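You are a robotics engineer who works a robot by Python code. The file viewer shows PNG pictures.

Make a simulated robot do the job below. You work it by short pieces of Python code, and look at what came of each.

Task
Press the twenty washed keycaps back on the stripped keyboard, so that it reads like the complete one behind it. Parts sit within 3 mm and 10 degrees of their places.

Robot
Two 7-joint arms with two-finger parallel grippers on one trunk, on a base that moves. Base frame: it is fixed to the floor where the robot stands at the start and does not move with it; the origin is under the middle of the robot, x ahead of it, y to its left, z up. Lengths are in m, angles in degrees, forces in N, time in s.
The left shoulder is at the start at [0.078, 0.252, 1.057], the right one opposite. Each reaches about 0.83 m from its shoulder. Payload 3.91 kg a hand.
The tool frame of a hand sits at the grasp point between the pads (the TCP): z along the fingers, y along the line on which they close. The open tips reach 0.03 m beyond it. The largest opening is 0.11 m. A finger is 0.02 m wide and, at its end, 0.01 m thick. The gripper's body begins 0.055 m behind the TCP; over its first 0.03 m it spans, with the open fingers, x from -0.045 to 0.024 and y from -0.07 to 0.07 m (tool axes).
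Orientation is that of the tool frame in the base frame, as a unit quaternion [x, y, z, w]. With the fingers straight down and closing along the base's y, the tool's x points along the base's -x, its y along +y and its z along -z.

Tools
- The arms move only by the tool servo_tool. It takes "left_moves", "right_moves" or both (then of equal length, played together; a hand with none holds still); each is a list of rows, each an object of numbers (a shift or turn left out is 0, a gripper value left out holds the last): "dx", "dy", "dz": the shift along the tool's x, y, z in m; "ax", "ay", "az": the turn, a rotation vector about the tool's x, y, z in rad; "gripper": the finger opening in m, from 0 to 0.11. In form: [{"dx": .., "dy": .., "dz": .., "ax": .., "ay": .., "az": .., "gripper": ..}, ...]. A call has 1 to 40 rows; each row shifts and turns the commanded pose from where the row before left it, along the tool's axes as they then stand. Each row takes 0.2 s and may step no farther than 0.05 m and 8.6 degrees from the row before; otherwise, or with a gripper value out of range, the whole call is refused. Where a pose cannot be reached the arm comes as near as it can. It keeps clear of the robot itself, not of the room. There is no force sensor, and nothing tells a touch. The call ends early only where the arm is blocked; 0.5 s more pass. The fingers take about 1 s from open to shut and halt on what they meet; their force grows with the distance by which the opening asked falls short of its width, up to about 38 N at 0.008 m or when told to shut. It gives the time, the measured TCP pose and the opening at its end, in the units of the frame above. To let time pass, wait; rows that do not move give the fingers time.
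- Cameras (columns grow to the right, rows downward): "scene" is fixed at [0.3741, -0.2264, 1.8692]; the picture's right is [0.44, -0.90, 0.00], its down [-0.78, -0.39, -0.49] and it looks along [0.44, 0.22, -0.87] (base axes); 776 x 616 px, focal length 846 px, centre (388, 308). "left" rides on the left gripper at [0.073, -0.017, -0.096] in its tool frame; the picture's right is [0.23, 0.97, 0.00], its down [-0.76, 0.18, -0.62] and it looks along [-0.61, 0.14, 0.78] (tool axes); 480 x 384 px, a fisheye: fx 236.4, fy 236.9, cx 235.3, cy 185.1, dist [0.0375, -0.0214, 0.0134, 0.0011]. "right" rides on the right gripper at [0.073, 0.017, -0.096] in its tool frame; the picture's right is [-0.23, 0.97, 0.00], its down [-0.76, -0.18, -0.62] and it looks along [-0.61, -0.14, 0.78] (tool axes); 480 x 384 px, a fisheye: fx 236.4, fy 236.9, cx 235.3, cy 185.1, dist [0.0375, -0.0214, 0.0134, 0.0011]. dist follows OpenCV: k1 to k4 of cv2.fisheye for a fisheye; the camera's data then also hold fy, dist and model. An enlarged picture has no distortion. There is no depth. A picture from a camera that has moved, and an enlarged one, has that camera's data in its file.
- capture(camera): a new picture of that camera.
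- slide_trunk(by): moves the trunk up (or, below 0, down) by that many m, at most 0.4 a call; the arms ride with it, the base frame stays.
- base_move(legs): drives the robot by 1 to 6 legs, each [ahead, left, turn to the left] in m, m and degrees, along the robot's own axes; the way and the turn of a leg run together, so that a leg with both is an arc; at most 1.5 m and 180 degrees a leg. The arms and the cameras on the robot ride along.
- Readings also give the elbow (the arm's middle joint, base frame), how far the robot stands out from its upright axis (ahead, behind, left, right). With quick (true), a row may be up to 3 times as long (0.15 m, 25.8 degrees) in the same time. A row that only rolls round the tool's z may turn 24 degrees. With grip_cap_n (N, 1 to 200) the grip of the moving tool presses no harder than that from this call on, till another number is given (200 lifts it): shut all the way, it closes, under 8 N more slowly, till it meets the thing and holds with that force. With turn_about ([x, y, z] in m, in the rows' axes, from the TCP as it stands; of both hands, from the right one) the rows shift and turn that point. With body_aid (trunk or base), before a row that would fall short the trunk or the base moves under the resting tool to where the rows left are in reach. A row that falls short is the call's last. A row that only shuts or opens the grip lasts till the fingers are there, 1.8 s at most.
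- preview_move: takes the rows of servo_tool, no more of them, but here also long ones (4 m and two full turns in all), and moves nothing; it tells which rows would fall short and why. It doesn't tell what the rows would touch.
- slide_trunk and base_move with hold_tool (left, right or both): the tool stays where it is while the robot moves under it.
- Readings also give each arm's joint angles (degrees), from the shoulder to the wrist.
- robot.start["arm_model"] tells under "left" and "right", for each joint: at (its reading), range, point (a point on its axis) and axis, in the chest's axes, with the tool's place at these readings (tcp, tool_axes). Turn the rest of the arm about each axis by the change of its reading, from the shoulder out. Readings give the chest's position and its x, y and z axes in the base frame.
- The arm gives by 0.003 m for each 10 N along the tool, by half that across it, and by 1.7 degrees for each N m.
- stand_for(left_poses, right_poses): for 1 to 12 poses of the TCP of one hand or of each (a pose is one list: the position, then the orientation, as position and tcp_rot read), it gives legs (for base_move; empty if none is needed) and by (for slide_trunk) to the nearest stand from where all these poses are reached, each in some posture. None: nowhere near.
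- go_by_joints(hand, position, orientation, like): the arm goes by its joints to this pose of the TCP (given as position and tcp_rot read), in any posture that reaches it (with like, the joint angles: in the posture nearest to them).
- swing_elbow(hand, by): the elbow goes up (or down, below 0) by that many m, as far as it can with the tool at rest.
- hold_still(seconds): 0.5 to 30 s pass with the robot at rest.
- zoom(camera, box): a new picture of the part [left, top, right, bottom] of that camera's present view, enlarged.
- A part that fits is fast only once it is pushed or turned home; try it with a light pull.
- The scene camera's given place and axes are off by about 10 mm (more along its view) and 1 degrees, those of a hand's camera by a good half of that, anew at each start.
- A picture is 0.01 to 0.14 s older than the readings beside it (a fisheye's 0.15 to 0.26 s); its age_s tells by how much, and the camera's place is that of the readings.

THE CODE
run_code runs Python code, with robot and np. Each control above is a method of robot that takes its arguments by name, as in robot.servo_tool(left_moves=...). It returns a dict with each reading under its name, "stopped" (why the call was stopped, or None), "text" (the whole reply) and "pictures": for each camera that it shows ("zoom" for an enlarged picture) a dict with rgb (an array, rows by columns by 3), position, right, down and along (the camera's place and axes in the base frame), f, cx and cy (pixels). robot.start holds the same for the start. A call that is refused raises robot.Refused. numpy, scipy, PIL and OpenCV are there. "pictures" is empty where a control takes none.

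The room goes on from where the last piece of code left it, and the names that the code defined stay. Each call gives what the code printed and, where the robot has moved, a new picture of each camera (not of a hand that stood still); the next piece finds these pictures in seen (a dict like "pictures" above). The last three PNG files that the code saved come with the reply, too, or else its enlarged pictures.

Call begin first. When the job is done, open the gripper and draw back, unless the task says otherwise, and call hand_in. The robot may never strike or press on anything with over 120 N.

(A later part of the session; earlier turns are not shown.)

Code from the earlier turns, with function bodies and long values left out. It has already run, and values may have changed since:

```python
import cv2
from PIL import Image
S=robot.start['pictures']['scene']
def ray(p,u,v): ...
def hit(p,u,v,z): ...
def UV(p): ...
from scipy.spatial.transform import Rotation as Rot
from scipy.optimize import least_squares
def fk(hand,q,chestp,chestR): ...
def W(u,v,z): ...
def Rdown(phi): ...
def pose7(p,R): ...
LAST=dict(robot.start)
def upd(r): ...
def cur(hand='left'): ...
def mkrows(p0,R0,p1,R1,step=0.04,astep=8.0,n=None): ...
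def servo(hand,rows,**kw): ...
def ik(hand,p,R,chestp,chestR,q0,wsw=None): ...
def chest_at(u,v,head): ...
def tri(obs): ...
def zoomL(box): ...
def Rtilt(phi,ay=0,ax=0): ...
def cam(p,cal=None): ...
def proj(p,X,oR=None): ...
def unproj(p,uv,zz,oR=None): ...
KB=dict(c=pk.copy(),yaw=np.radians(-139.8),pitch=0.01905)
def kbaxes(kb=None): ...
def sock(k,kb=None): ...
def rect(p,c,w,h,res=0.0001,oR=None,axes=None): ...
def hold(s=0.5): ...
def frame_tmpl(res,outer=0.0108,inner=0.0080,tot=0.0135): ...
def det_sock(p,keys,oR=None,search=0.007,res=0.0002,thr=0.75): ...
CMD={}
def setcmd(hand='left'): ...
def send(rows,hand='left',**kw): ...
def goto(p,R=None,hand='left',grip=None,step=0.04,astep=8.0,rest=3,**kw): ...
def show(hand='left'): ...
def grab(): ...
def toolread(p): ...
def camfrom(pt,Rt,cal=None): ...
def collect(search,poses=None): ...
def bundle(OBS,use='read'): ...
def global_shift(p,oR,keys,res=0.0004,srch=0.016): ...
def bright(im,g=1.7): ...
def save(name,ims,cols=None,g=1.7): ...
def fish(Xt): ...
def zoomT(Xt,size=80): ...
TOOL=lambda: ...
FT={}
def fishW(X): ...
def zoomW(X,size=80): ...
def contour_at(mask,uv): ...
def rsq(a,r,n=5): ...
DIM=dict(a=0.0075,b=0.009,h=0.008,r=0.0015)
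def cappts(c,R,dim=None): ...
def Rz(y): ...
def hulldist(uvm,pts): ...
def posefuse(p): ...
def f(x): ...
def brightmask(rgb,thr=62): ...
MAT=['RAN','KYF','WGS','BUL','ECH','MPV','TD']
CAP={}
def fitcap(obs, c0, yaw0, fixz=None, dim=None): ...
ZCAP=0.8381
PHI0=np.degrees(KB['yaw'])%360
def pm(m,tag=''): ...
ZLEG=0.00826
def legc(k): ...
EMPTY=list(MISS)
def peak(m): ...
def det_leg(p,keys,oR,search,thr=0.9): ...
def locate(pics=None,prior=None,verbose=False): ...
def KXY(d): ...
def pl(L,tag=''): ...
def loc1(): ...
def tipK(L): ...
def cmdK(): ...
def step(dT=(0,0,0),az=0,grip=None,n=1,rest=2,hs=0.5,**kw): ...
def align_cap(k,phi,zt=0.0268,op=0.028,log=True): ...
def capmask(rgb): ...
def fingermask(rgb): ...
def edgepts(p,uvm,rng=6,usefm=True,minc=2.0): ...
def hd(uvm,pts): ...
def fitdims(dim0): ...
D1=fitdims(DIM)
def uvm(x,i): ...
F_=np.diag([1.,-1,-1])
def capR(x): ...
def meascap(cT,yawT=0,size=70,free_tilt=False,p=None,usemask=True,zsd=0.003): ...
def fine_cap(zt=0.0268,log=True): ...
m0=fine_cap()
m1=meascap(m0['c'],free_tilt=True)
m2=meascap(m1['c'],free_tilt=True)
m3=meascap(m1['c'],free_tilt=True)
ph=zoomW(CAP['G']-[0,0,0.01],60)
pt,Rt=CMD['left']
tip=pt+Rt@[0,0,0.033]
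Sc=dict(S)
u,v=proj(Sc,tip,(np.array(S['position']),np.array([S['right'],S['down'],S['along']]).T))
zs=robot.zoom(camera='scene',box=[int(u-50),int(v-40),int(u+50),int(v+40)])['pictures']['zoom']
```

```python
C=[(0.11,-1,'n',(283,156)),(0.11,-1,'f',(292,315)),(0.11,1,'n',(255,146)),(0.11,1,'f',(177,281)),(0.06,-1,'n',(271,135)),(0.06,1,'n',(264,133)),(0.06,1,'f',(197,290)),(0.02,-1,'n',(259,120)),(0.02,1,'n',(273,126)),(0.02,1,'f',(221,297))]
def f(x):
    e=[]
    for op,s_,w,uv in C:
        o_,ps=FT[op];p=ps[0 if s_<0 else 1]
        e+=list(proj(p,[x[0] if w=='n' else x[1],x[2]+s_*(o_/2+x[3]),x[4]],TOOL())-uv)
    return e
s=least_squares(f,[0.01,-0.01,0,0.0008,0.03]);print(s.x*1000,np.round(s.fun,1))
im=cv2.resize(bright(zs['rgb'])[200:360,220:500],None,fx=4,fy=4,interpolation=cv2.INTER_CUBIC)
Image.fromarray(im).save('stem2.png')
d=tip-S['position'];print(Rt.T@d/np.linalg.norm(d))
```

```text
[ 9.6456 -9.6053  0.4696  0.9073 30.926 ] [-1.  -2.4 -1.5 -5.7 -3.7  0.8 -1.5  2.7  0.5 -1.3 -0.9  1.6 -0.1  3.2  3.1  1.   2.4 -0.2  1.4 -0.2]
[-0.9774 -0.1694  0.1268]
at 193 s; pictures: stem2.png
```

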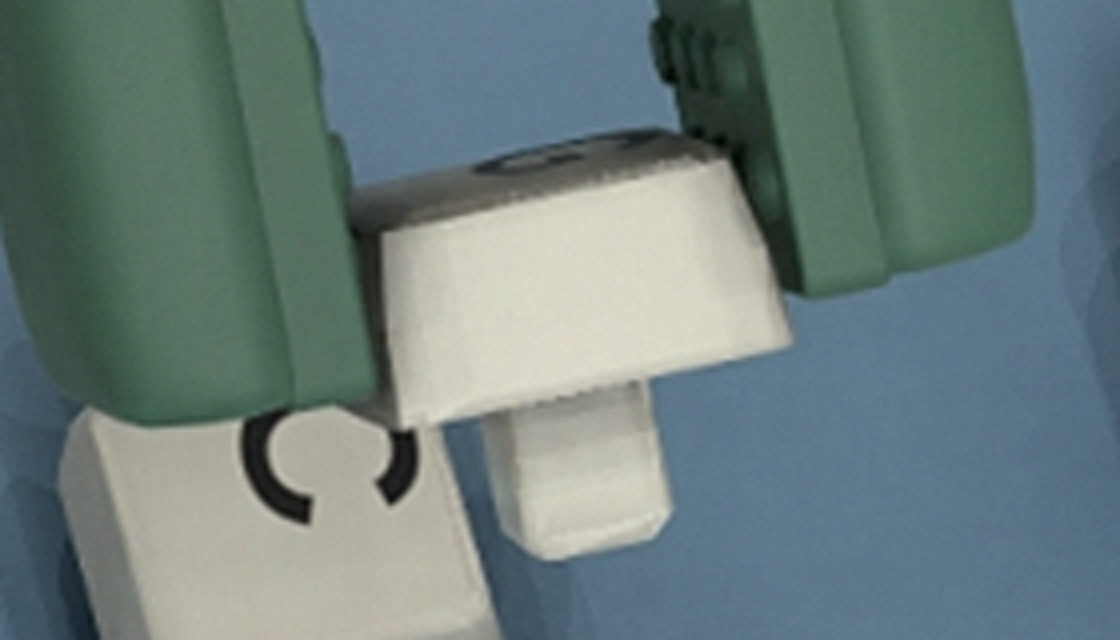

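```python
TIPZ=0.0314;STEM=0.0145
def legend_ref(m):
    # whole top face, rectified in the cap's own frame
    im,_=rect(m['p'],m['c'],0.0135,0.0135,0.0001,TOOL(),(m['R'][:,0],m['R'][:,1]))
    g=im.astype(np.float32).mean(2);dk=g<0.6*np.median(g)
    dk[:3]=0;dk[-3:]=0;dk[:,:3]=0;dk[:,-3:]=0
    ys,xs=np.nonzero(dk);cx_=((xs.min()+xs.max())/2-67)*1e-4;cy_=-((ys.min()+ys.max())/2-67)*1e-4
    w=(xs.max()-xs.min())*1e-4+0.0008;h=(ys.max()-ys.min())*1e-4+0.0008
    c=m['c']+m['R']@[cx_,cy_,0]
    T=rect(m['p'],c,w,h,0.0001,TOOL(),(m['R'][:,0],m['R'][:,1]))[0].astype(np.float32).mean(2)
    return dict(T=T,off=np.array([cx_,cy_,0]),w=w,h=h,m=m)
def inhand(ref,p=None,edges=True):
    m=ref['m'];oR=TOOL()
    if p is None: p=zoomT(m['c']+[0,0,0.002],70)
    c=m['c']+m['R']@ref['off'];ax=(m['R'][:,0],m['R'][:,1]);T=ref['T']
    g=rect(p,c,ref['w']+0.006,ref['h']+0.006,0.0001,oR,ax)[0].astype(np.float32).mean(2)
    mt=cv2.matchTemplate(g,T,cv2.TM_CCOEFF_NORMED);iy,ix=np.unravel_index(mt.argmax(),mt.shape)
    Wm=np.array([[1,0,ix],[0,1,iy]],np.float32)
    cc,Wm=cv2.findTransformECC(T,g,Wm,cv2.MOTION_EUCLIDEAN,(3,60,1e-5),None,3)
    ctr=np.array([T.shape[1]//2,T.shape[0]//2]);cg=np.array([g.shape[1]//2,g.shape[0]//2]);P3=[];U2=[]
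    for d in ([-20,0],[20,0],[0,-20],[0,20]):
        q=(Wm[:,:2]@(ctr+d)+Wm[:,2]-cg)*1e-4
        P3.append(ref['off']+[d[0]*1e-4,-d[1]*1e-4,0]);U2.append(proj(p,c+ax[0]*q[0]-ax[1]*q[1],oR))
    P3=np.array(P3);U2=np.array(U2)
    sh=(Wm[:,:2]@ctr+Wm[:,2]-cg)*0.1;rot=np.degrees(np.arctan2(Wm[1,0],Wm[0,0]))
    def uvm(x): return proj(p,cappts(x[:3],capR(x)),oR)
    x=np.r_[m['c'],m['yaw'],0,0];con=None
    for it in range(3 if edges else 1):
        def f(x):
            e=[np.ravel(proj(p,x[:3]+P3@capR(x).T,oR)-U2)/0.3,x[4:6]/(0.02 if con is not None else 1e-4),[(x[2]-m['c'][2])/0.0002]]
            if con is not None: e.append(np.arcsinh(hd(uvm(x),con))/3)
            return np.concatenate(e)
        x=least_squares(f,x,x_scale=[.001]*3+[.05]*3).x
        if edges: con=edgepts(p,uvm(x),5)
    im=bright(p['rgb']).copy();uv=uvm(x)
    cv2.polylines(im,[np.round(uv[:20]).astype(np.int32),np.round(uv[20:]).astype(np.int32)],True,(255,0,0),1)
    return dict(c=x[:3],yaw=x[3],tilt=x[4:6],R=capR(x),e=cc,n=0,im=im,p=p,sh=sh,rot=rot,stem=x[:3]+capR(x)@[0,0,-STEM])
def ph(h,tag=''): print(tag,'held',np.round(h['c']*1000,2),'yaw',round(np.degrees(h['yaw']),1),'tilt',np.round(np.degrees(h['tilt']),1),'stem',np.round(h['stem']*1000,2),'shift',np.round(h['sh'],2),'cc',round(h['e'],3))
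ref=legend_ref(m0)
for mm in (m0,m1,m2,m3): ph(inhand(ref,mm['p']))
goto(W(0.62,0.52,0.93),Rdown(PHI0),rest=0)
goto(sock('G')+[0,0,0.085],rest=0)
goto(sock('G')+[0,0,0.048],step=0.015);hold()
h=inhand(ref);ph(h)
def state(k,h):
    L=locate([zoomL([140,0,330,190]),zoomL([60,0,240,180]),zoomL([240,0,420,180])])
    st_=KXY(L['p']+L['R']@h['stem']-sock(k));top=KXY(L['p']+L['R']@h['c']-sock(k));tip=KXY(L['p']+L['R']@[0,0,TIPZ]-sock(k))
    ex,ey=kbaxes();xa=L['R']@h['R'][:,0];yaw=np.arctan2(xa@ey,xa@ex)
    pc,Rc_=CMD['left'];lag=KXY(L['p']-pc)
    return dict(L=L,stem=st_,top=top,tip=tip,yaw=yaw,lag=lag)
def ps(s,tag=''): print(tag,'stem',np.round(s['stem']*1000,2),'top z',round(s['top'][2]*1000,2),'tip z',round(s['tip'][2]*1000,2),'yaw',round(np.degrees(s['yaw']),1),'lag',np.round(s['lag']*1000,2),'n',s['L']['n'],'e',round(s['L']['e'],2))
s=state('G',h);ps(s)
save('m.png',[h['im'],bright(s['L']['pics'][0]['rgb'])],2,1)
```

```text
held [ 0.11 -0.03 26.38] yaw -0.5 tilt [-0.2 -0.1] stem [ 0.08  0.01 40.88] shift [-0. -0.] cc 1.0
 held [ 0.18  0.45 26.31] yaw -0.3 tilt [ 0.1 -0.1] stem [ 0.16  0.43 40.81] shift [0.03 0.48] cc 0.995
 held [ 0.18  0.44 26.32] yaw -0.3 tilt [ 0.2 -0.1] stem [ 0.15  0.39 40.82] shift [0.03 0.47] cc 0.996
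 held [ 0.18  0.44 26.34] yaw -0.2 tilt [ 0.4 -0.3] stem [ 0.11  0.33 40.84] shift [0.03 0.47] cc 0.991
 held [ 0.25  0.44 26.32] yaw -0.1 tilt [ 0.2 -0.3] stem [ 0.17  0.39 40.81] shift [0.1  0.46] cc 0.964
 stem [-0.42 -0.42  7.59] top z 22.09 tip z 17.0 yaw 0.1 lag [-0.55  0.12  0.4 ] n 18 e 0.05
at 198 s; pictures: scene, left, m.png
```

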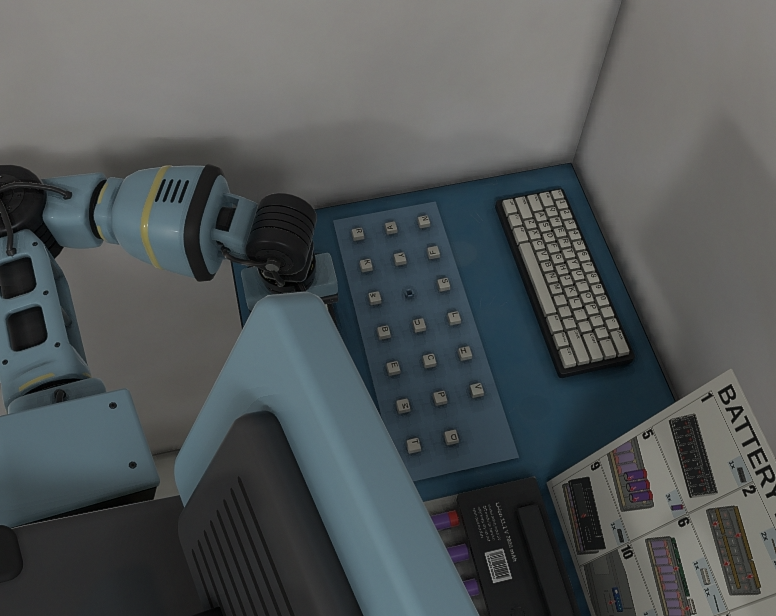

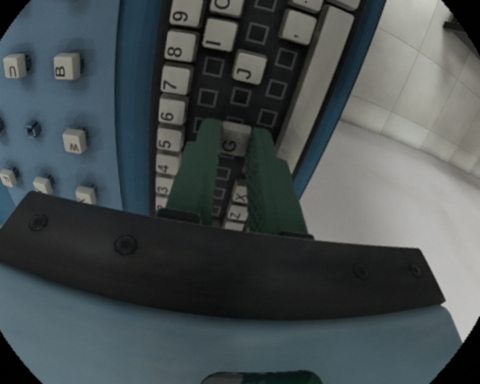

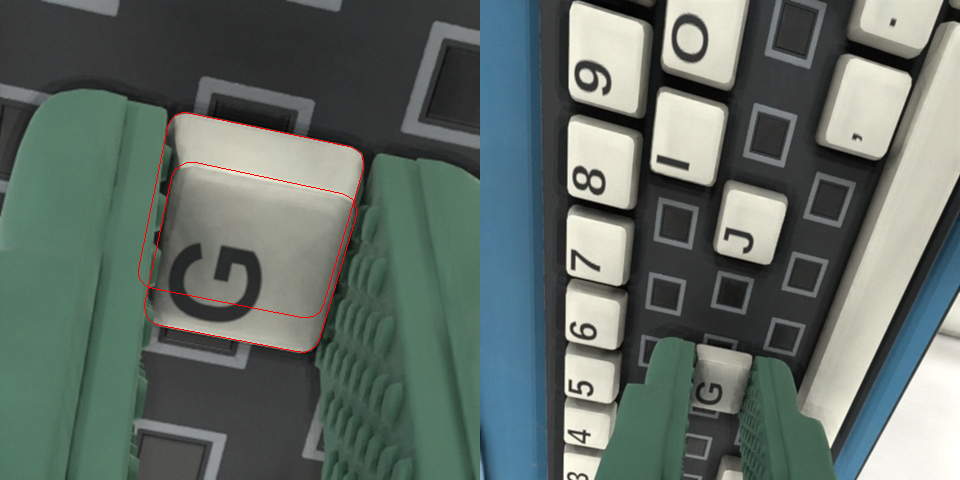

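```python
def stepK(d,az=0,n=1,**kw):
    ex,ey=kbaxes();w=d[0]*ex+d[1]*ey+np.array([0,0,d[2]])
    return step(CMD['left'][1].T@w,az=az,n=n,**kw)
stepK(-s['stem']+[0,0,0.0018],n=2)
for it in range(6):
    s=state('G',h);ps(s,'hover')
    e=s['stem']-[0,0,0.0018]
    if np.abs(e[:2]).max()<0.0004: break
    stepK(-e*0.5)
for it in range(5):
    stepK([0,0,-0.0015]);h2=inhand(ref);s=state('G',h2);ps(s,'down');ph(h2)
    if np.abs(h2['sh']-h['sh']).max()>0.3 or s['lag'][2]>0.0025: break
save('m.png',[h2['im'],bright(s['L']['pics'][0]['rgb'])],2,1)
```

```text
hover stem [-0.09  0.58  2.14] top z 16.64 tip z 11.55 yaw 0.1 lag [-0.65  0.7   0.74] n 18 e 0.05
hover stem [-0.41 -0.45  1.22] top z 15.72 tip z 10.64 yaw 0.1 lag [-1.   -0.03 -0.  ] n 17 e 0.04
hover stem [-0.36 -0.4   1.22] top z 15.72 tip z 10.63 yaw 0.1 lag [-1.16 -0.21 -0.3 ] n 17 e 0.04
down stem [ 0.17 -0.56 -0.34] top z 14.16 tip z 9.07 yaw 0.3 lag [-0.64 -0.33 -0.36] n 17 e 0.04
 held [ 0.26  0.43 26.31] yaw -0.3 tilt [ 0.1 -0.3] stem [ 0.18  0.42 40.81] shift [0.1  0.46] cc 0.958
down stem [ 0.19 -0.5  -1.86] top z 12.64 tip z 7.54 yaw 0.3 lag [-0.62 -0.27 -0.39] n 17 e 0.04
 held [ 0.26  0.43 26.3 ] yaw -0.2 tilt [ 0.1 -0.3] stem [ 0.18  0.41 40.8 ] shift [0.1  0.46] cc 0.958
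down stem [ 0.14 -0.42 -3.89] top z 10.61 tip z 5.52 yaw 0.3 lag [-0.66 -0.2  -0.91] n 17 e 0.04
 held [ 0.25  0.43 26.31] yaw -0.2 tilt [ 0.1 -0.2] stem [ 0.19  0.41 40.81] shift [0.1  0.46] cc 0.958
down stem [ 0.09 -0.4  -4.91] top z 9.59 tip z 4.49 yaw 0.3 lag [-0.71 -0.18 -0.44] n 17 e 0.04
 held [ 0.26  0.43 26.31] yaw -0.2 tilt [ 0.1 -0.3] stem [ 0.18  0.42 40.81] shift [0.1  0.46] cc 0.959
down stem [ 0.07 -0.37 -5.95] top z 8.55 tip z 3.46 yaw 0.2 lag [-0.73 -0.15  0.03] n 17 e 0.05
 held [ 0.25  0.43 26.31] yaw -0.2 tilt [ 0.1 -0.3] stem [ 0.17  0.41 40.81] shift [0.1  0.46] cc 0.959
at 208 s; pictures: scene, left, m.png
```

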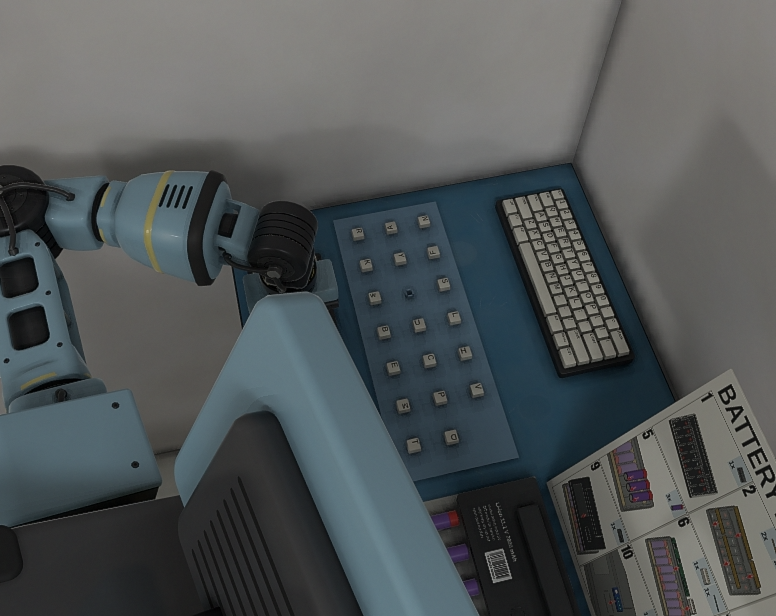

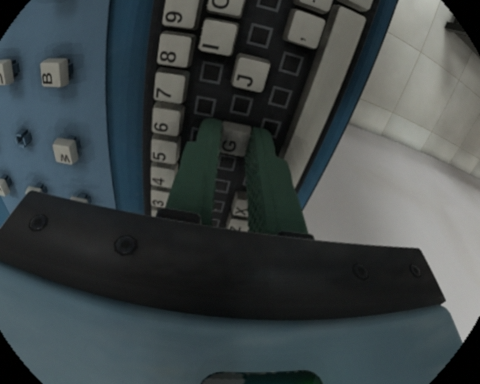

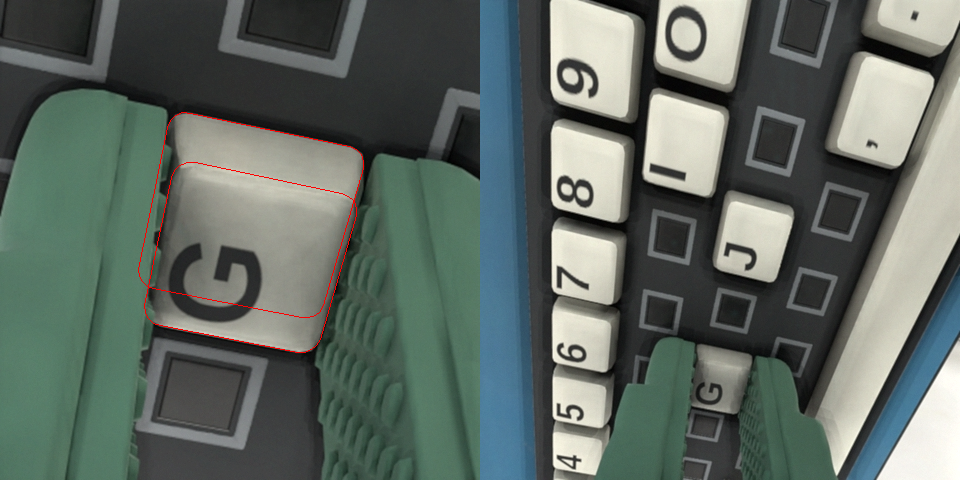

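```python
for it in range(3):
    stepK([0,0,-0.001]);h2=inhand(ref);s=state('G',h2);ps(s,'down');ph(h2)
    if np.abs(h2['sh']-h['sh']).max()>0.5 or s['lag'][2]>0.0025: break
for it in range(4):
    stepK([0,0,0.0012]);h2=inhand(ref);s=state('G',h2);ps(s,'up');ph(h2)
    if s['top'][2]>0.0095 or s['lag'][2]<-0.0015: break
save('m.png',[h2['im'],bright(s['L']['pics'][0]['rgb'])],2,1)
```

```text
down stem [-0.01 -0.4  -7.01] top z 7.49 tip z 2.44 yaw 0.5 lag [-0.74 -0.14  0.01] n 17 e 0.04
 held [ 0.24  0.42 26.36] yaw -0.5 tilt [-0.1 -0.5] stem [ 0.11  0.45 40.85] shift [0.1  0.46] cc 0.914
down stem [-0.29 -0.09 -7.13] top z 7.37 tip z 2.33 yaw 0.3 lag [-0.99  0.08  0.9 ] n 17 e 0.04
 held [ 0.23  0.43 26.35] yaw -0.3 tilt [ 0.1 -0.5] stem [ 0.11  0.41 40.85] shift [0.1  0.46] cc 0.959
down stem [-0.28 -0.09 -7.12] top z 7.38 tip z 2.33 yaw 0.3 lag [-1.01  0.1   1.9 ] n 17 e 0.04
 held [ 0.23  0.44 26.35] yaw -0.2 tilt [ 0.1 -0.4] stem [ 0.13  0.42 40.84] shift [0.1  0.47] cc 0.96
up stem [-0.27 -0.09 -7.11] top z 7.38 tip z 2.33 yaw 0.2 lag [-1.02  0.11  0.7 ] n 17 e 0.04
 held [ 0.23  0.44 26.34] yaw -0.2 tilt [ 0.1 -0.4] stem [ 0.13  0.42 40.84] shift [0.09 0.46] cc 0.96
up stem [-0.27 -0.09 -7.11] top z 7.39 tip z 2.33 yaw 0.2 lag [-1.03  0.13 -0.5 ] n 17 e 0.05
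 held [ 0.23  0.44 26.34] yaw -0.2 tilt [ 0.1 -0.4] stem [ 0.13  0.42 40.84] shift [0.09 0.46] cc 0.96
up stem [-0.27 -0.08 -7.11] top z 7.39 tip z 2.34 yaw 0.2 lag [-1.05  0.14 -1.69] n 17 e 0.04
 held [ 0.23  0.44 26.35] yaw -0.2 tilt [ 0.1 -0.4] stem [ 0.13  0.41 40.85] shift [0.09 0.47] cc 0.96
at 215 s; pictures: scene, m.png
```

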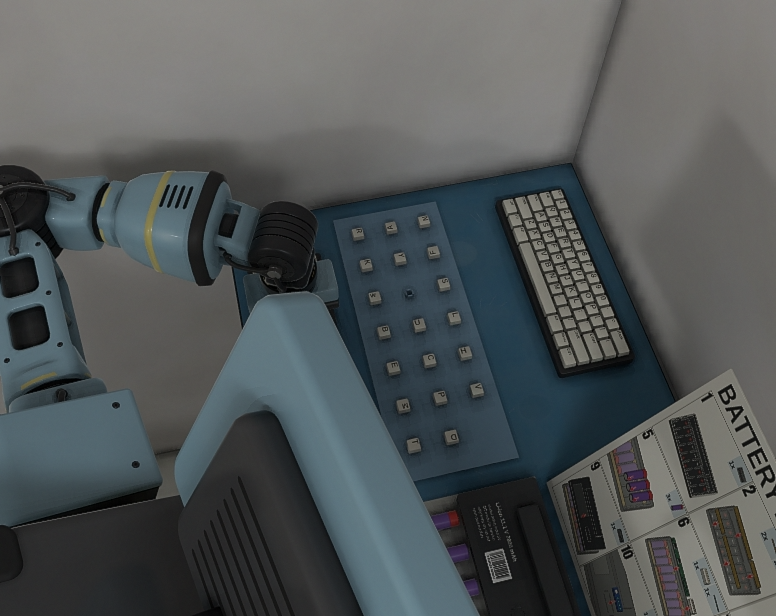

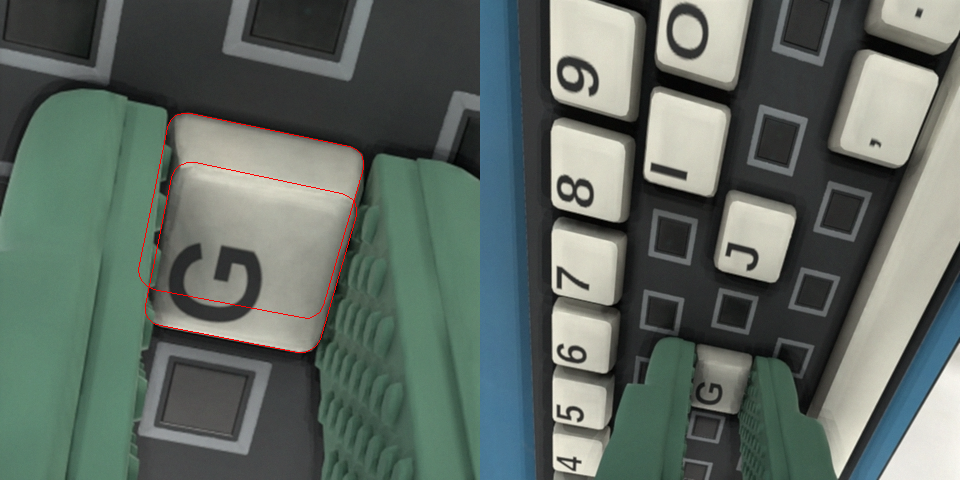

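```python
HOME=np.array([-0.00027,-0.00009,0.00738]);TIPZ=0.0310;YG=0.00045
stepK([0,0,-0.0015],hs=0)
send([dict(gripper=0.021),{},{}])
stepK([0,0,0.025],n=2)
EMPTY.remove('G');DONE=['G']
def seatcheck(keys,pics_list):
    # legend height and place from several located views
    out={}
    ex,ey=kbaxes()
    for k in keys:
        cand=[]
        for L in pics_list:
            oR=camfrom(L['p'],L['R'])
            for p in L['pics']:
                q=proj(p,cappts(sock(k)+[0,0,ZLEG],Rz(KB['yaw'])),oR)
                if q.min()>2 and q.max()<477 and fingermask(rect(p,legc(k),0.013,0.013,0.0002,oR)[0]).mean()<0.005: cand.append((p,oR));break
        if len(cand)<2: out[k]=None;continue
        zs_=np.arange(-0.001,0.0031,0.0002);v=[]
        for dz in zs_:
            R_=[rect(p,legc(k)+[0,0,dz],0.0105,0.0105,0.0001,oR)[0].astype(np.float32).mean(2) for p,oR in cand]
            R_=[r_/cv2.GaussianBlur(cv2.dilate(r_,np.ones((21,21))),(0,0),8) for r_ in R_]
            R_=[(r_-r_.mean())/r_.std() for r_ in R_];v.append(np.var(R_,0).mean())
        v=np.array(v);i=int(np.clip(v.argmin(),1,len(v)-2));dz=zs_[i]+0.0002*0.5*(v[i-1]-v[i+1])/(v[i-1]-2*v[i]+v[i+1])
        out[k]=(round((ZLEG+dz)*1000,2),len(cand),round(float(v.min()),3))
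    return out
Ls=[]
for dx in (0,0.06):
    goto(sock('G')+[0,0,0.06]-kbaxes()[0]*dx,Rdown(PHI0),grip=0.04);hold();Ls.append(locate())
print(seatcheck('GJ567',Ls))
```

```text
{'G': (np.float64(8.34), 2, 0.005), 'J': None, '5': None, '6': (np.float64(8.3), 2, 0.003), '7': None}
at 221 s; pictures: scene, left, 578_zoom.png, 579_zoom.png, 580_zoom.png
```

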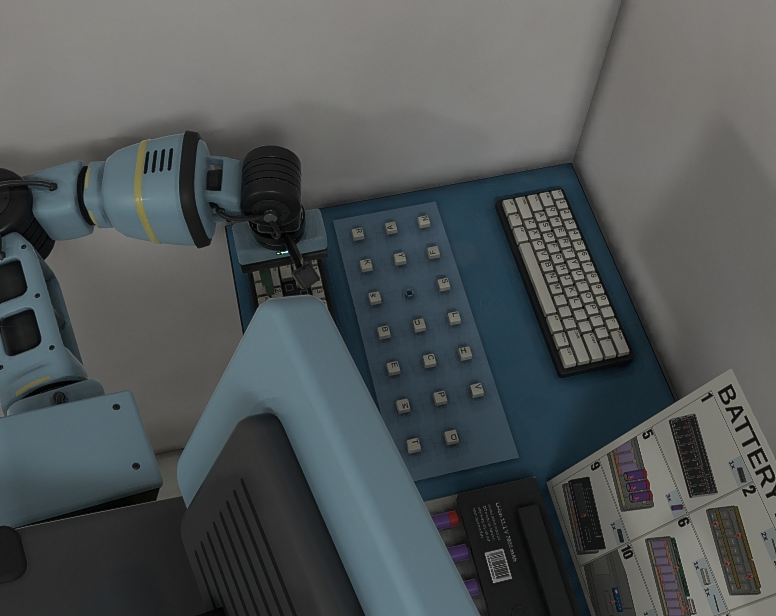

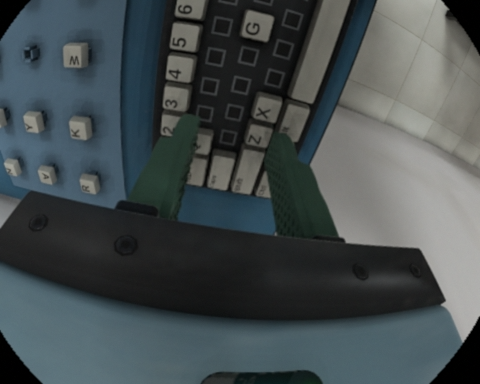

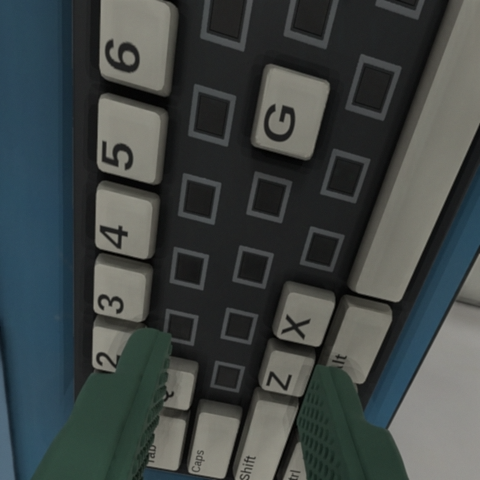

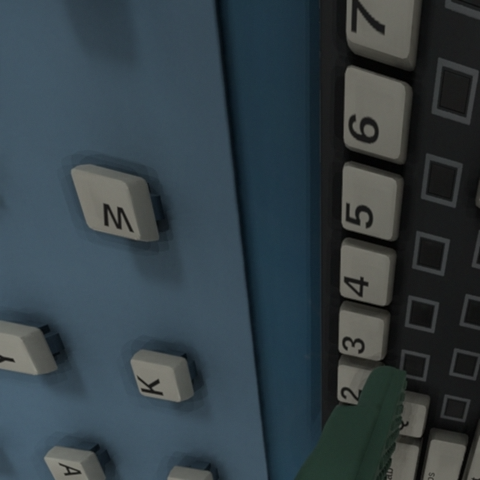

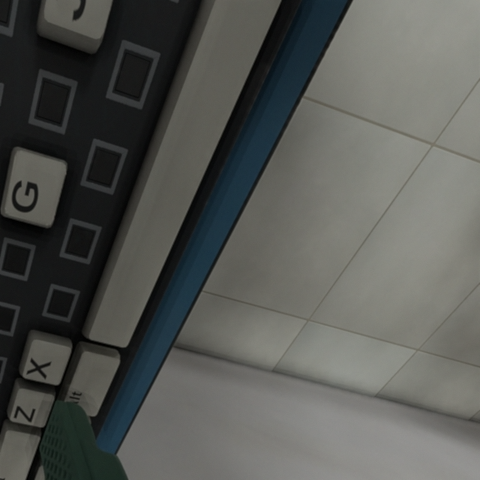

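```python
for k,(u,v) in dict(B=(0.6752,0.5358),W=(0.7313,0.5348),E=(0.6192,0.5368),U=(0.6761,0.5859),C=(0.62,0.5869)).items(): CAP[k]=W(u,v,ZCAP)
ex,ey=kbaxes()
for i,row in enumerate(MAT):
    for j,k in enumerate(row): CAP[k]=W(0.6752,0.5358,ZCAP)+ex*(i-3)*0.056+ey*j*0.05
CAP0={k:v.copy() for k,v in CAP.items()}
ZSAFE=0.905
def travel(p,R,grip=None):
    p0,R0=CMD['left']
    if p0[2]<ZSAFE-0.001: goto([p0[0],p0[1],ZSAFE],rest=0,step=0.02)
    goto([p[0],p[1],max(ZSAFE,p[2])],R,grip=grip,rest=0)
def turnto(phi,at=None):
    # explicit yaw, no short-cut through the joint limit
    global PHI
    p0,R0=CMD['left'];at=p0 if at is None else np.array(at)
    n=int(np.ceil(abs(phi-PHI)/90-1e-6))
    for i in range(1,n+1): goto(p0+(at-p0)*i/n,Rdown(PHI+(phi-PHI)*i/n),rest=0)
    if n==0: goto(at,Rdown(phi),rest=0)
    PHI=phi
PHI=PHI0
def up():
    p0,R0=CMD['left']
    if p0[2]<ZSAFE-0.001: goto([p0[0],p0[1],ZSAFE],rest=0,step=0.02)
def pick(k,phi,zt=0.0286,op=0.028,log=False,expect=(-1,1)):
    global ref,h,m0
    up();send([dict(gripper=op)]);turnto(phi,[*CAP[k][:2],ZSAFE])
    goto(CAP[k]+[0,0,0.041],step=0.0125);hold()
    m=meascap([0,0,0.040],zsd=0.01)
    if log: pm(m,'hover')
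    assert m['e']<1.2 and np.linalg.norm(m['c']-[0,0,0.04])<0.007,('bad cap fit',m['c'],m['e'])
    r_=legend_ref(m);assert tuple(np.sign(r_['off'][:2]))==expect,('legend corner',r_['off'])
    tg=np.array([0,YG,zt])
    step(m['c']-tg,az=m['yaw']+np.radians(0.3),n=2)
    for it in range(14):
        m=meascap(tg);d=m['c']-tg
        if log: pm(m,'at')
        assert m['e']<1.3 and np.linalg.norm(d)<0.004,('bad cap fit',m['c'],m['e'])
        if abs(d[0])<0.0007+it*0.00003 and abs(d[1])<0.00035+it*0.00003 and abs(d[2])<0.00045+it*0.00001: break
        step(d*0.6)
    else: raise RuntimeError('no alignment')
    m0=m;ref=legend_ref(m)
    send([dict(gripper=0.0),{},{}],grip_cap_n=10)
    step([0,0,-0.012],n=4)
    h=inhand(ref);ph(h,k+' picked (tries %d, open %.4f)'%(it+1,LAST['left_opening']))
    assert 0.014<LAST['left_opening']<0.018 and h['e']>0.9 and np.abs(h['sh']).max()<1.0,'grip check'
pick('H',PHI0+90,log=True);show()
save('m.png',[m0['im'],h['im']],2,1)
```

```text
hover cap in tool mm [-1.16  2.88 40.24] yaw 0.32 tilt [-0.  0.] e 0.27 n 234
at cap in tool mm [ 0.32  0.41 28.62] yaw -0.29 tilt [-0. -0.] e 0.26 n 232
H picked (tries 1, open 0.0000) held [-1.22 -1.83 28.63] yaw 7.1 tilt [-0.1 -0. ] stem [-1.22 -1.8  43.13] shift [-1.21 -2.55] cc 0.307
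Traceback (most recent call last):
  File "code40", line 46, in <module>
    pick('H',PHI0+90,log=True);show()
    ~~~~^^^^^^^^^^^^^^^^^^^^^^
  File "code40", line 45, in pick
    assert 0.014<LAST['left_opening']<0.018 and h['e']>0.9 and np.abs(h['sh']).max()<1.0,'grip check'
           ^^^^^^^^^^^^^^^^^^^^^^^^^^^^^^^^^^^^^^^^^^^^^^^^^^^^^^^^^^^^^^^^^^^^^^^^^^^^^
AssertionError: grip check
at 232 s; pictures: scene, left, 587_zoom.png, 590_zoom.png, 594_zoom.png
```

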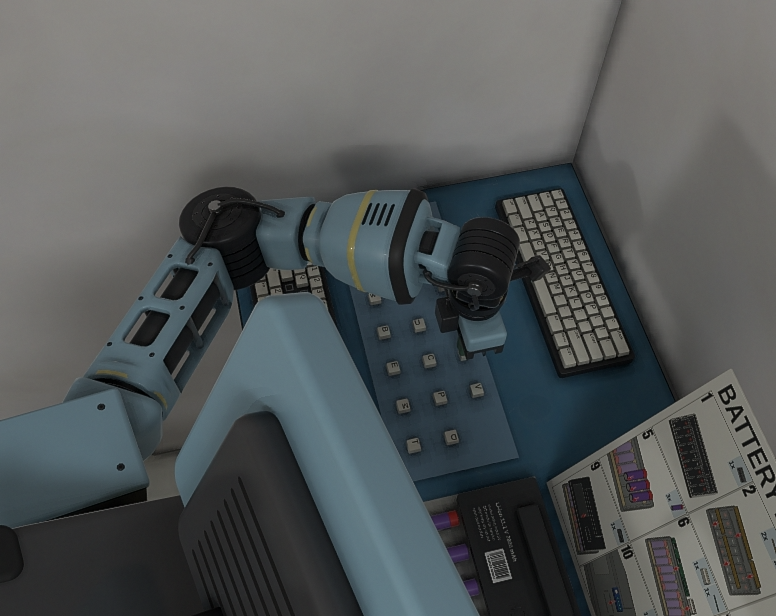

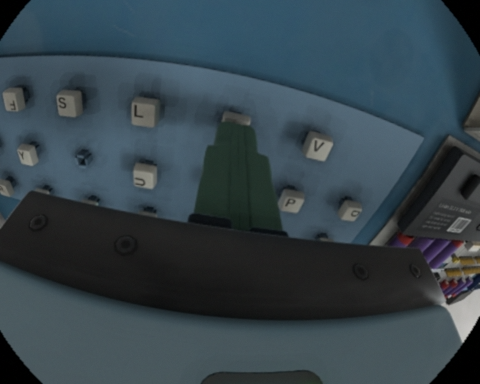

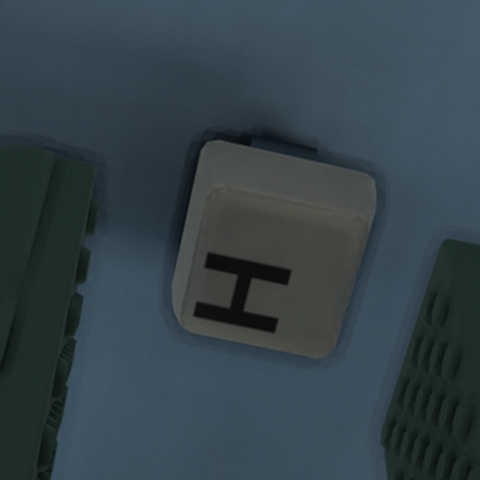

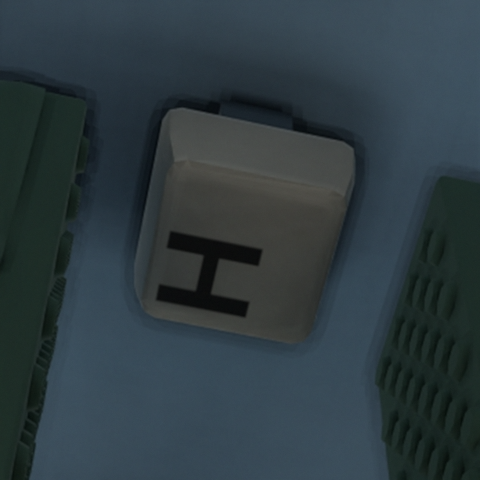

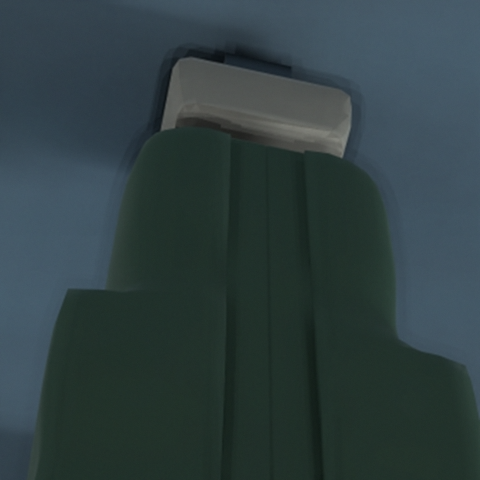

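```python
send([dict(gripper=0.028),{},{}]);hold()
m=meascap([0,0,0.040],zsd=0.01,free_tilt=True);pm(m,'hover')
def fine_cap(zt,log=True):
    tg=np.array([0,YG,zt])
    for it in range(14):
        m=meascap(tg);d=m['c']-tg
        if log: pm(m,'at')
        assert m['e']<1.3 and np.linalg.norm(d)<0.004,('bad cap fit',m['c'],m['e'])
        if abs(d[0])<0.0007+it*0.00003 and abs(d[1])<0.00035+it*0.00003 and abs(d[2])<0.00045+it*0.00001: return m
        step(d*0.6)
    raise RuntimeError('no alignment')
step(m['c']-[0,YG,0.0286],n=2)
m0=fine_cap(0.0286);ref=legend_ref(m0)
r=send([dict(gripper=0.0)],grip_cap_n=10);print(r['t'],r['left_opening'])
for i in range(3):
    r=hold();print(r['t'],r['left_opening'])
p=zoomT(m0['c']+[0,0,0.002],70)
save('m.png',[m0['im'],bright(p['rgb'])],2,1)
```

```text
hover cap in tool mm [ 0.61  0.74 40.87] yaw -0.14 tilt [ 0.3 -0.5] e 0.26 n 236
at cap in tool mm [-0.87  0.32 28.82] yaw -0.3 tilt [-0. -0.] e 0.25 n 226
at cap in tool mm [ 0.1   0.57 27.96] yaw -0.29 tilt [-0. -0.] e 0.27 n 234
at cap in tool mm [ 0.08  0.53 27.99] yaw -0.31 tilt [-0. -0.] e 0.29 n 235
at cap in tool mm [ 0.07  0.51 29.02] yaw -0.28 tilt [-0. -0.] e 0.26 n 234
240.5 0.0147
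241.0 0.0147
241.5 0.0147
242.1 0.0147
at 242 s; pictures: scene, left, m.png
```

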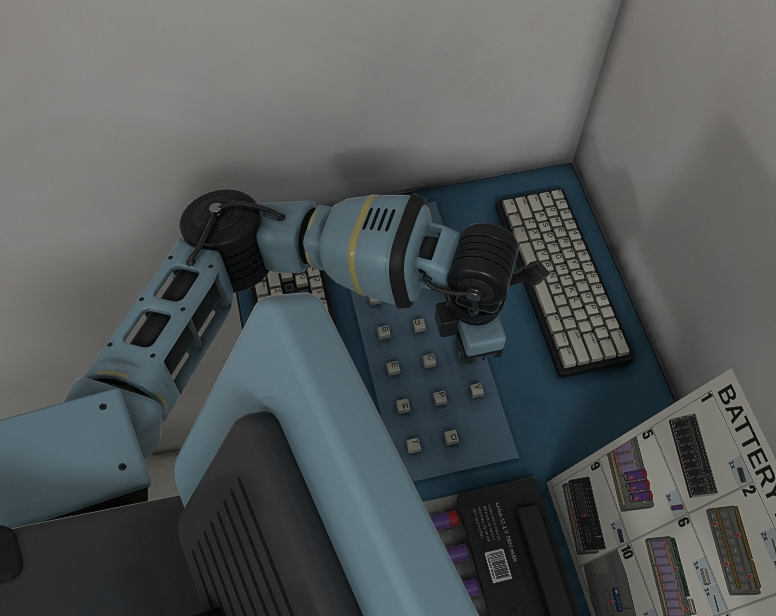

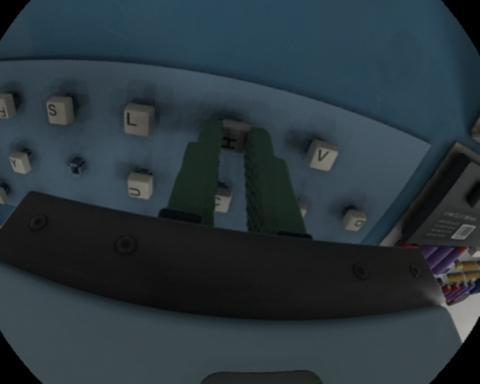

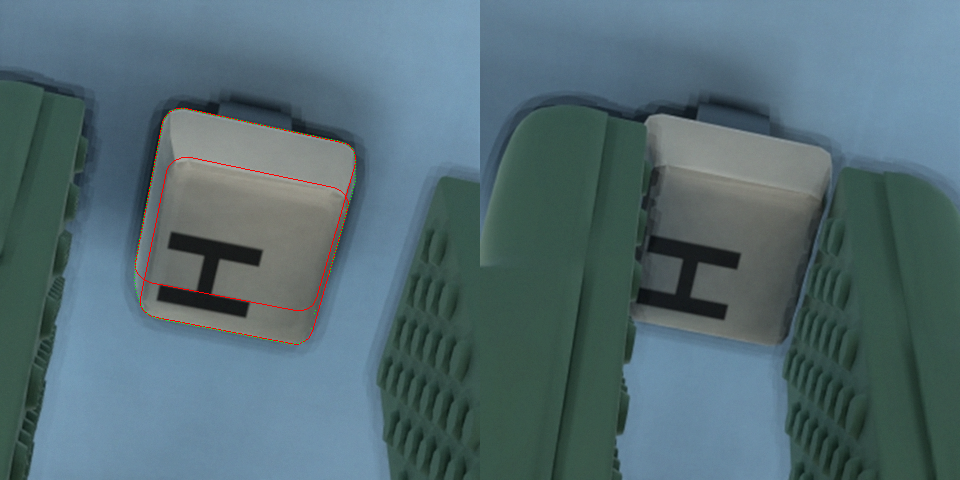

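```python
h=inhand(ref,p);ph(h);ims=[h['im']]
for i in range(2):
    step([0,0,-0.0015]);print(LAST['left_opening'])
    h=inhand(ref);ph(h);ims.append(h['im'])
hold(3);print(LAST['left_opening']);h=inhand(ref);ph(h);ims.append(h['im'])
save('m.png',ims,2,1)
```

```text
held [ 0.25  0.35 29.28] yaw -0.0 tilt [-0.  -0.7] stem [ 0.08  0.36 43.78] shift [ 0.32 -0.18] cc 0.948
0.0
Traceback (most recent call last):
  File "code42", line 5, in <module>
    h=inhand(ref);ph(h);ims.append(h['im'])
  File "code36", line 34, in inhand
    x=least_squares(f,x,x_scale=[.001]*3+[.05]*3).x
      ~~~~~~~~~~~~~^^^^^^^^^^^^^^^^^^^^^^^^^^^^^^
  File "code36", line 32, in f
    if con is not None: e.append(np.arcsinh(hd(uvm(x),con))/3)
                                            ~~^^^^^^^^^^^^
  File "code31", line 27, in hd
    E=ConvexHull(uvm).equations;return (pts@E[:,:2].T+E[:,2]).max(1)
                                        ~~~^~~~~~~~~~
ValueError: matmul: Input operand 1 has a mismatch in its core dimension 0, with gufunc signature (n?,k),(k,m?)->(n?,m?) (size 2 is different from 0)
at 244 s; pictures: scene, left, 619_zoom.png
```

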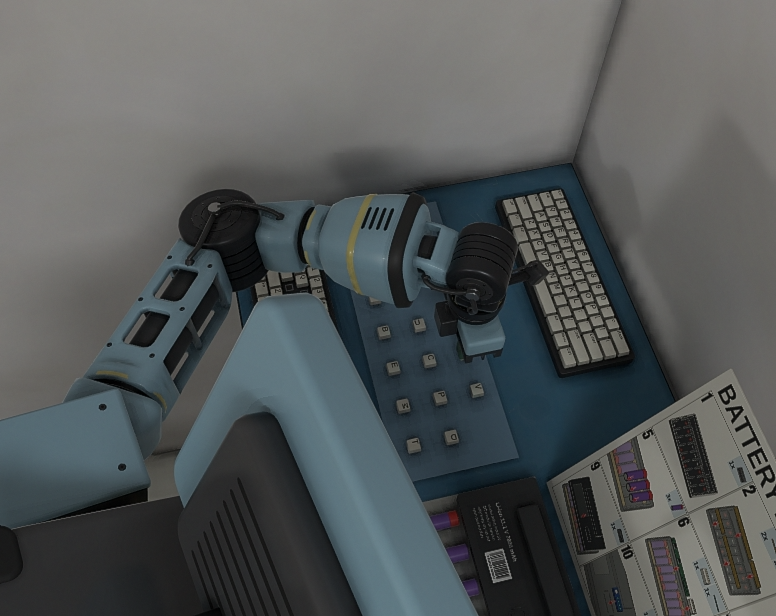

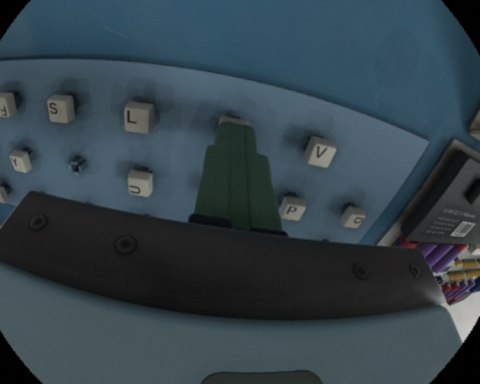

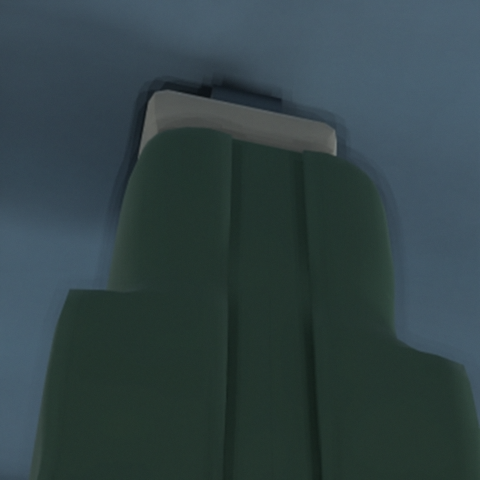

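```python
step([0,0,-0.004],hs=0);send([dict(gripper=0.028),{},{}]);hold()
m=meascap([0,0,0.034],zsd=0.01,free_tilt=True);pm(m,'hover')
step(m['c']-[0,YG,0.0275],n=2)
m0=fine_cap(0.0275);ref=legend_ref(m0)
r=send([dict(gripper=0.0)],grip_cap_n=10);print(r['t'],r['left_opening']);hold()
h=inhand(ref);ph(h);ims=[m0['im'],h['im']]
step([0,0,-0.003],n=2);print(LAST['left_opening'])
if LAST['left_opening']>0.012:
    h=inhand(ref);ph(h);ims.append(h['im'])
    hold(5);print(LAST['left_opening'])
    if LAST['left_opening']>0.012: h=inhand(ref);ph(h);ims.append(h['im'])
save('m.png',ims,2,1)
```

```text
hover cap in tool mm [ 0.45  0.04 34.43] yaw -0.28 tilt [ 0.2 -0.6] e 0.26 n 243
at cap in tool mm [ 0.35 -0.2  28.16] yaw -0.38 tilt [-0. -0.] e 0.26 n 244
at cap in tool mm [ 0.12  0.79 27.19] yaw -0.41 tilt [-0. -0.] e 0.31 n 236
250.0 0.0156
 held [-0.51  0.42 27.18] yaw -0.4 tilt [-0.2 -0.2] stem [-0.57  0.48 41.68] shift [-0.63 -0.38] cc 0.981
0.0139
 held [ 2.79 -0.09 27.18] yaw -1.0 tilt [0.5 0.9] stem [ 3.02 -0.22 41.68] shift [ 2.66 -0.84] cc 0.903
0.0139
 held [ 2.78 -0.09 27.22] yaw -1.0 tilt [0.5 0.8] stem [ 2.97 -0.21 41.71] shift [ 2.66 -0.84] cc 0.903
at 257 s; pictures: scene, left, m.png
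```

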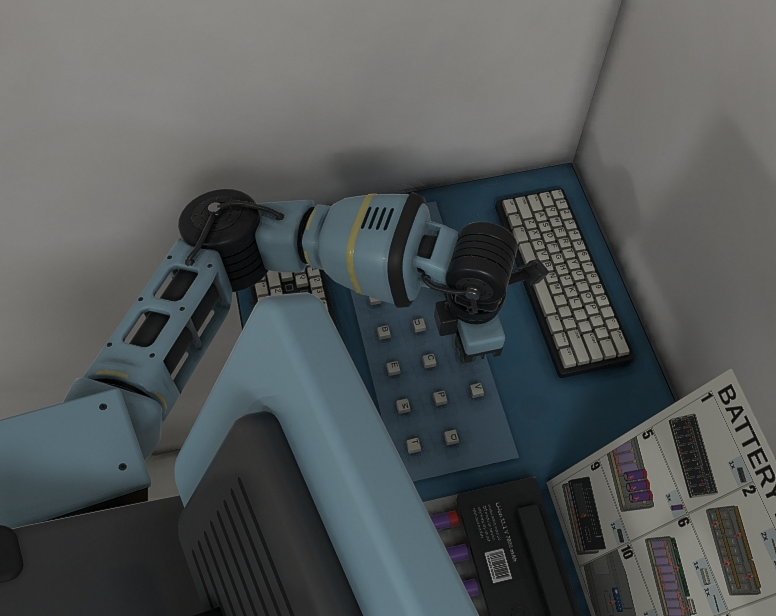

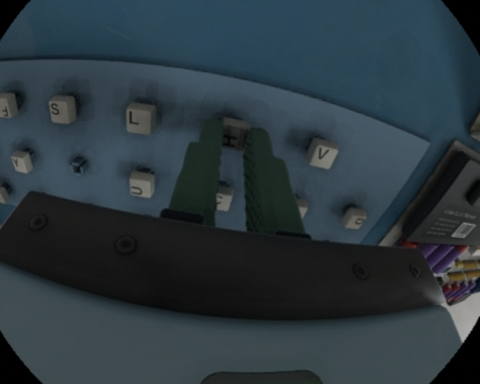

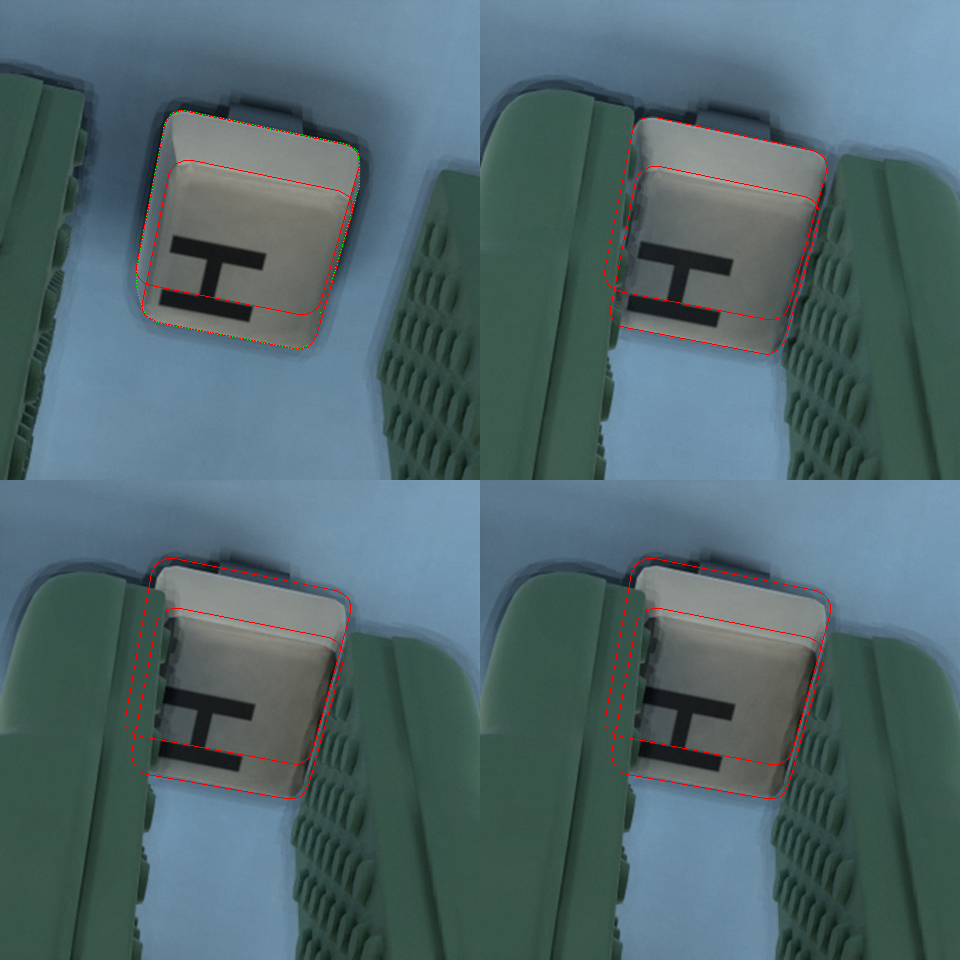

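```python
def trial(zt,F):
    global m0,ref,h
    send([dict(gripper=0.028),{},{}]);hold()
    m=meascap([0,0,0.029],zsd=0.01)
    step(m['c']-[0,YG,zt])
    m0=fine_cap(zt,log=False);ref=legend_ref(m0);pm(m0,'F %g'%F)
    r=send([dict(gripper=0.0)],grip_cap_n=F);o1=r['left_opening'];hold()
    h=inhand(ref);ph(h,' grip %.4f'%o1);ims=[h['im']]
    step([0,0,-0.003],n=2);o2=LAST['left_opening']
    if o2>0.012:
        h=inhand(ref,edges=False);ph(h,' lift %.4f'%o2);ims.append(h['im'])
    else: print(' lost');step([0,0,-0.003],hs=0)
    return o2>0.012 and abs(o2-o1)<0.0005 and abs(h['sh'][0])<1,ims
ok,ims=trial(0.0273,25)
if not ok:
    ok,i2=trial(0.0263,10);ims+=i2
print(ok);save('m.png',ims,2,1)
```

```text
F 25 cap in tool mm [-0.44  0.34 26.92] yaw -0.38 tilt [-0. -0.] e 0.27 n 237
 grip 0.0153 held [-0.12  0.36 27.16] yaw -0.4 tilt [ 0.  -0.6] stem [-0.28  0.36 41.66] shift [ 0.44 -0.  ] cc 0.968
 lost
F 10 cap in tool mm [-0.27  0.57 26.55] yaw -1.42 tilt [-0. -0.] e 0.26 n 238
 grip 0.0157 held [-0.26  0.5  26.36] yaw -0.5 tilt [ 0.4 -0. ] stem [-0.27  0.4  40.86] shift [-0.07 -0.1 ] cc 0.985
 lift 0.0157 held [-0.38  0.52 26.55] yaw -0.4 tilt [-0.  0.] stem [-0.38  0.52 41.05] shift [-0.07 -0.09] cc 0.986
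True
at 271 s; pictures: scene, left, m.png
```

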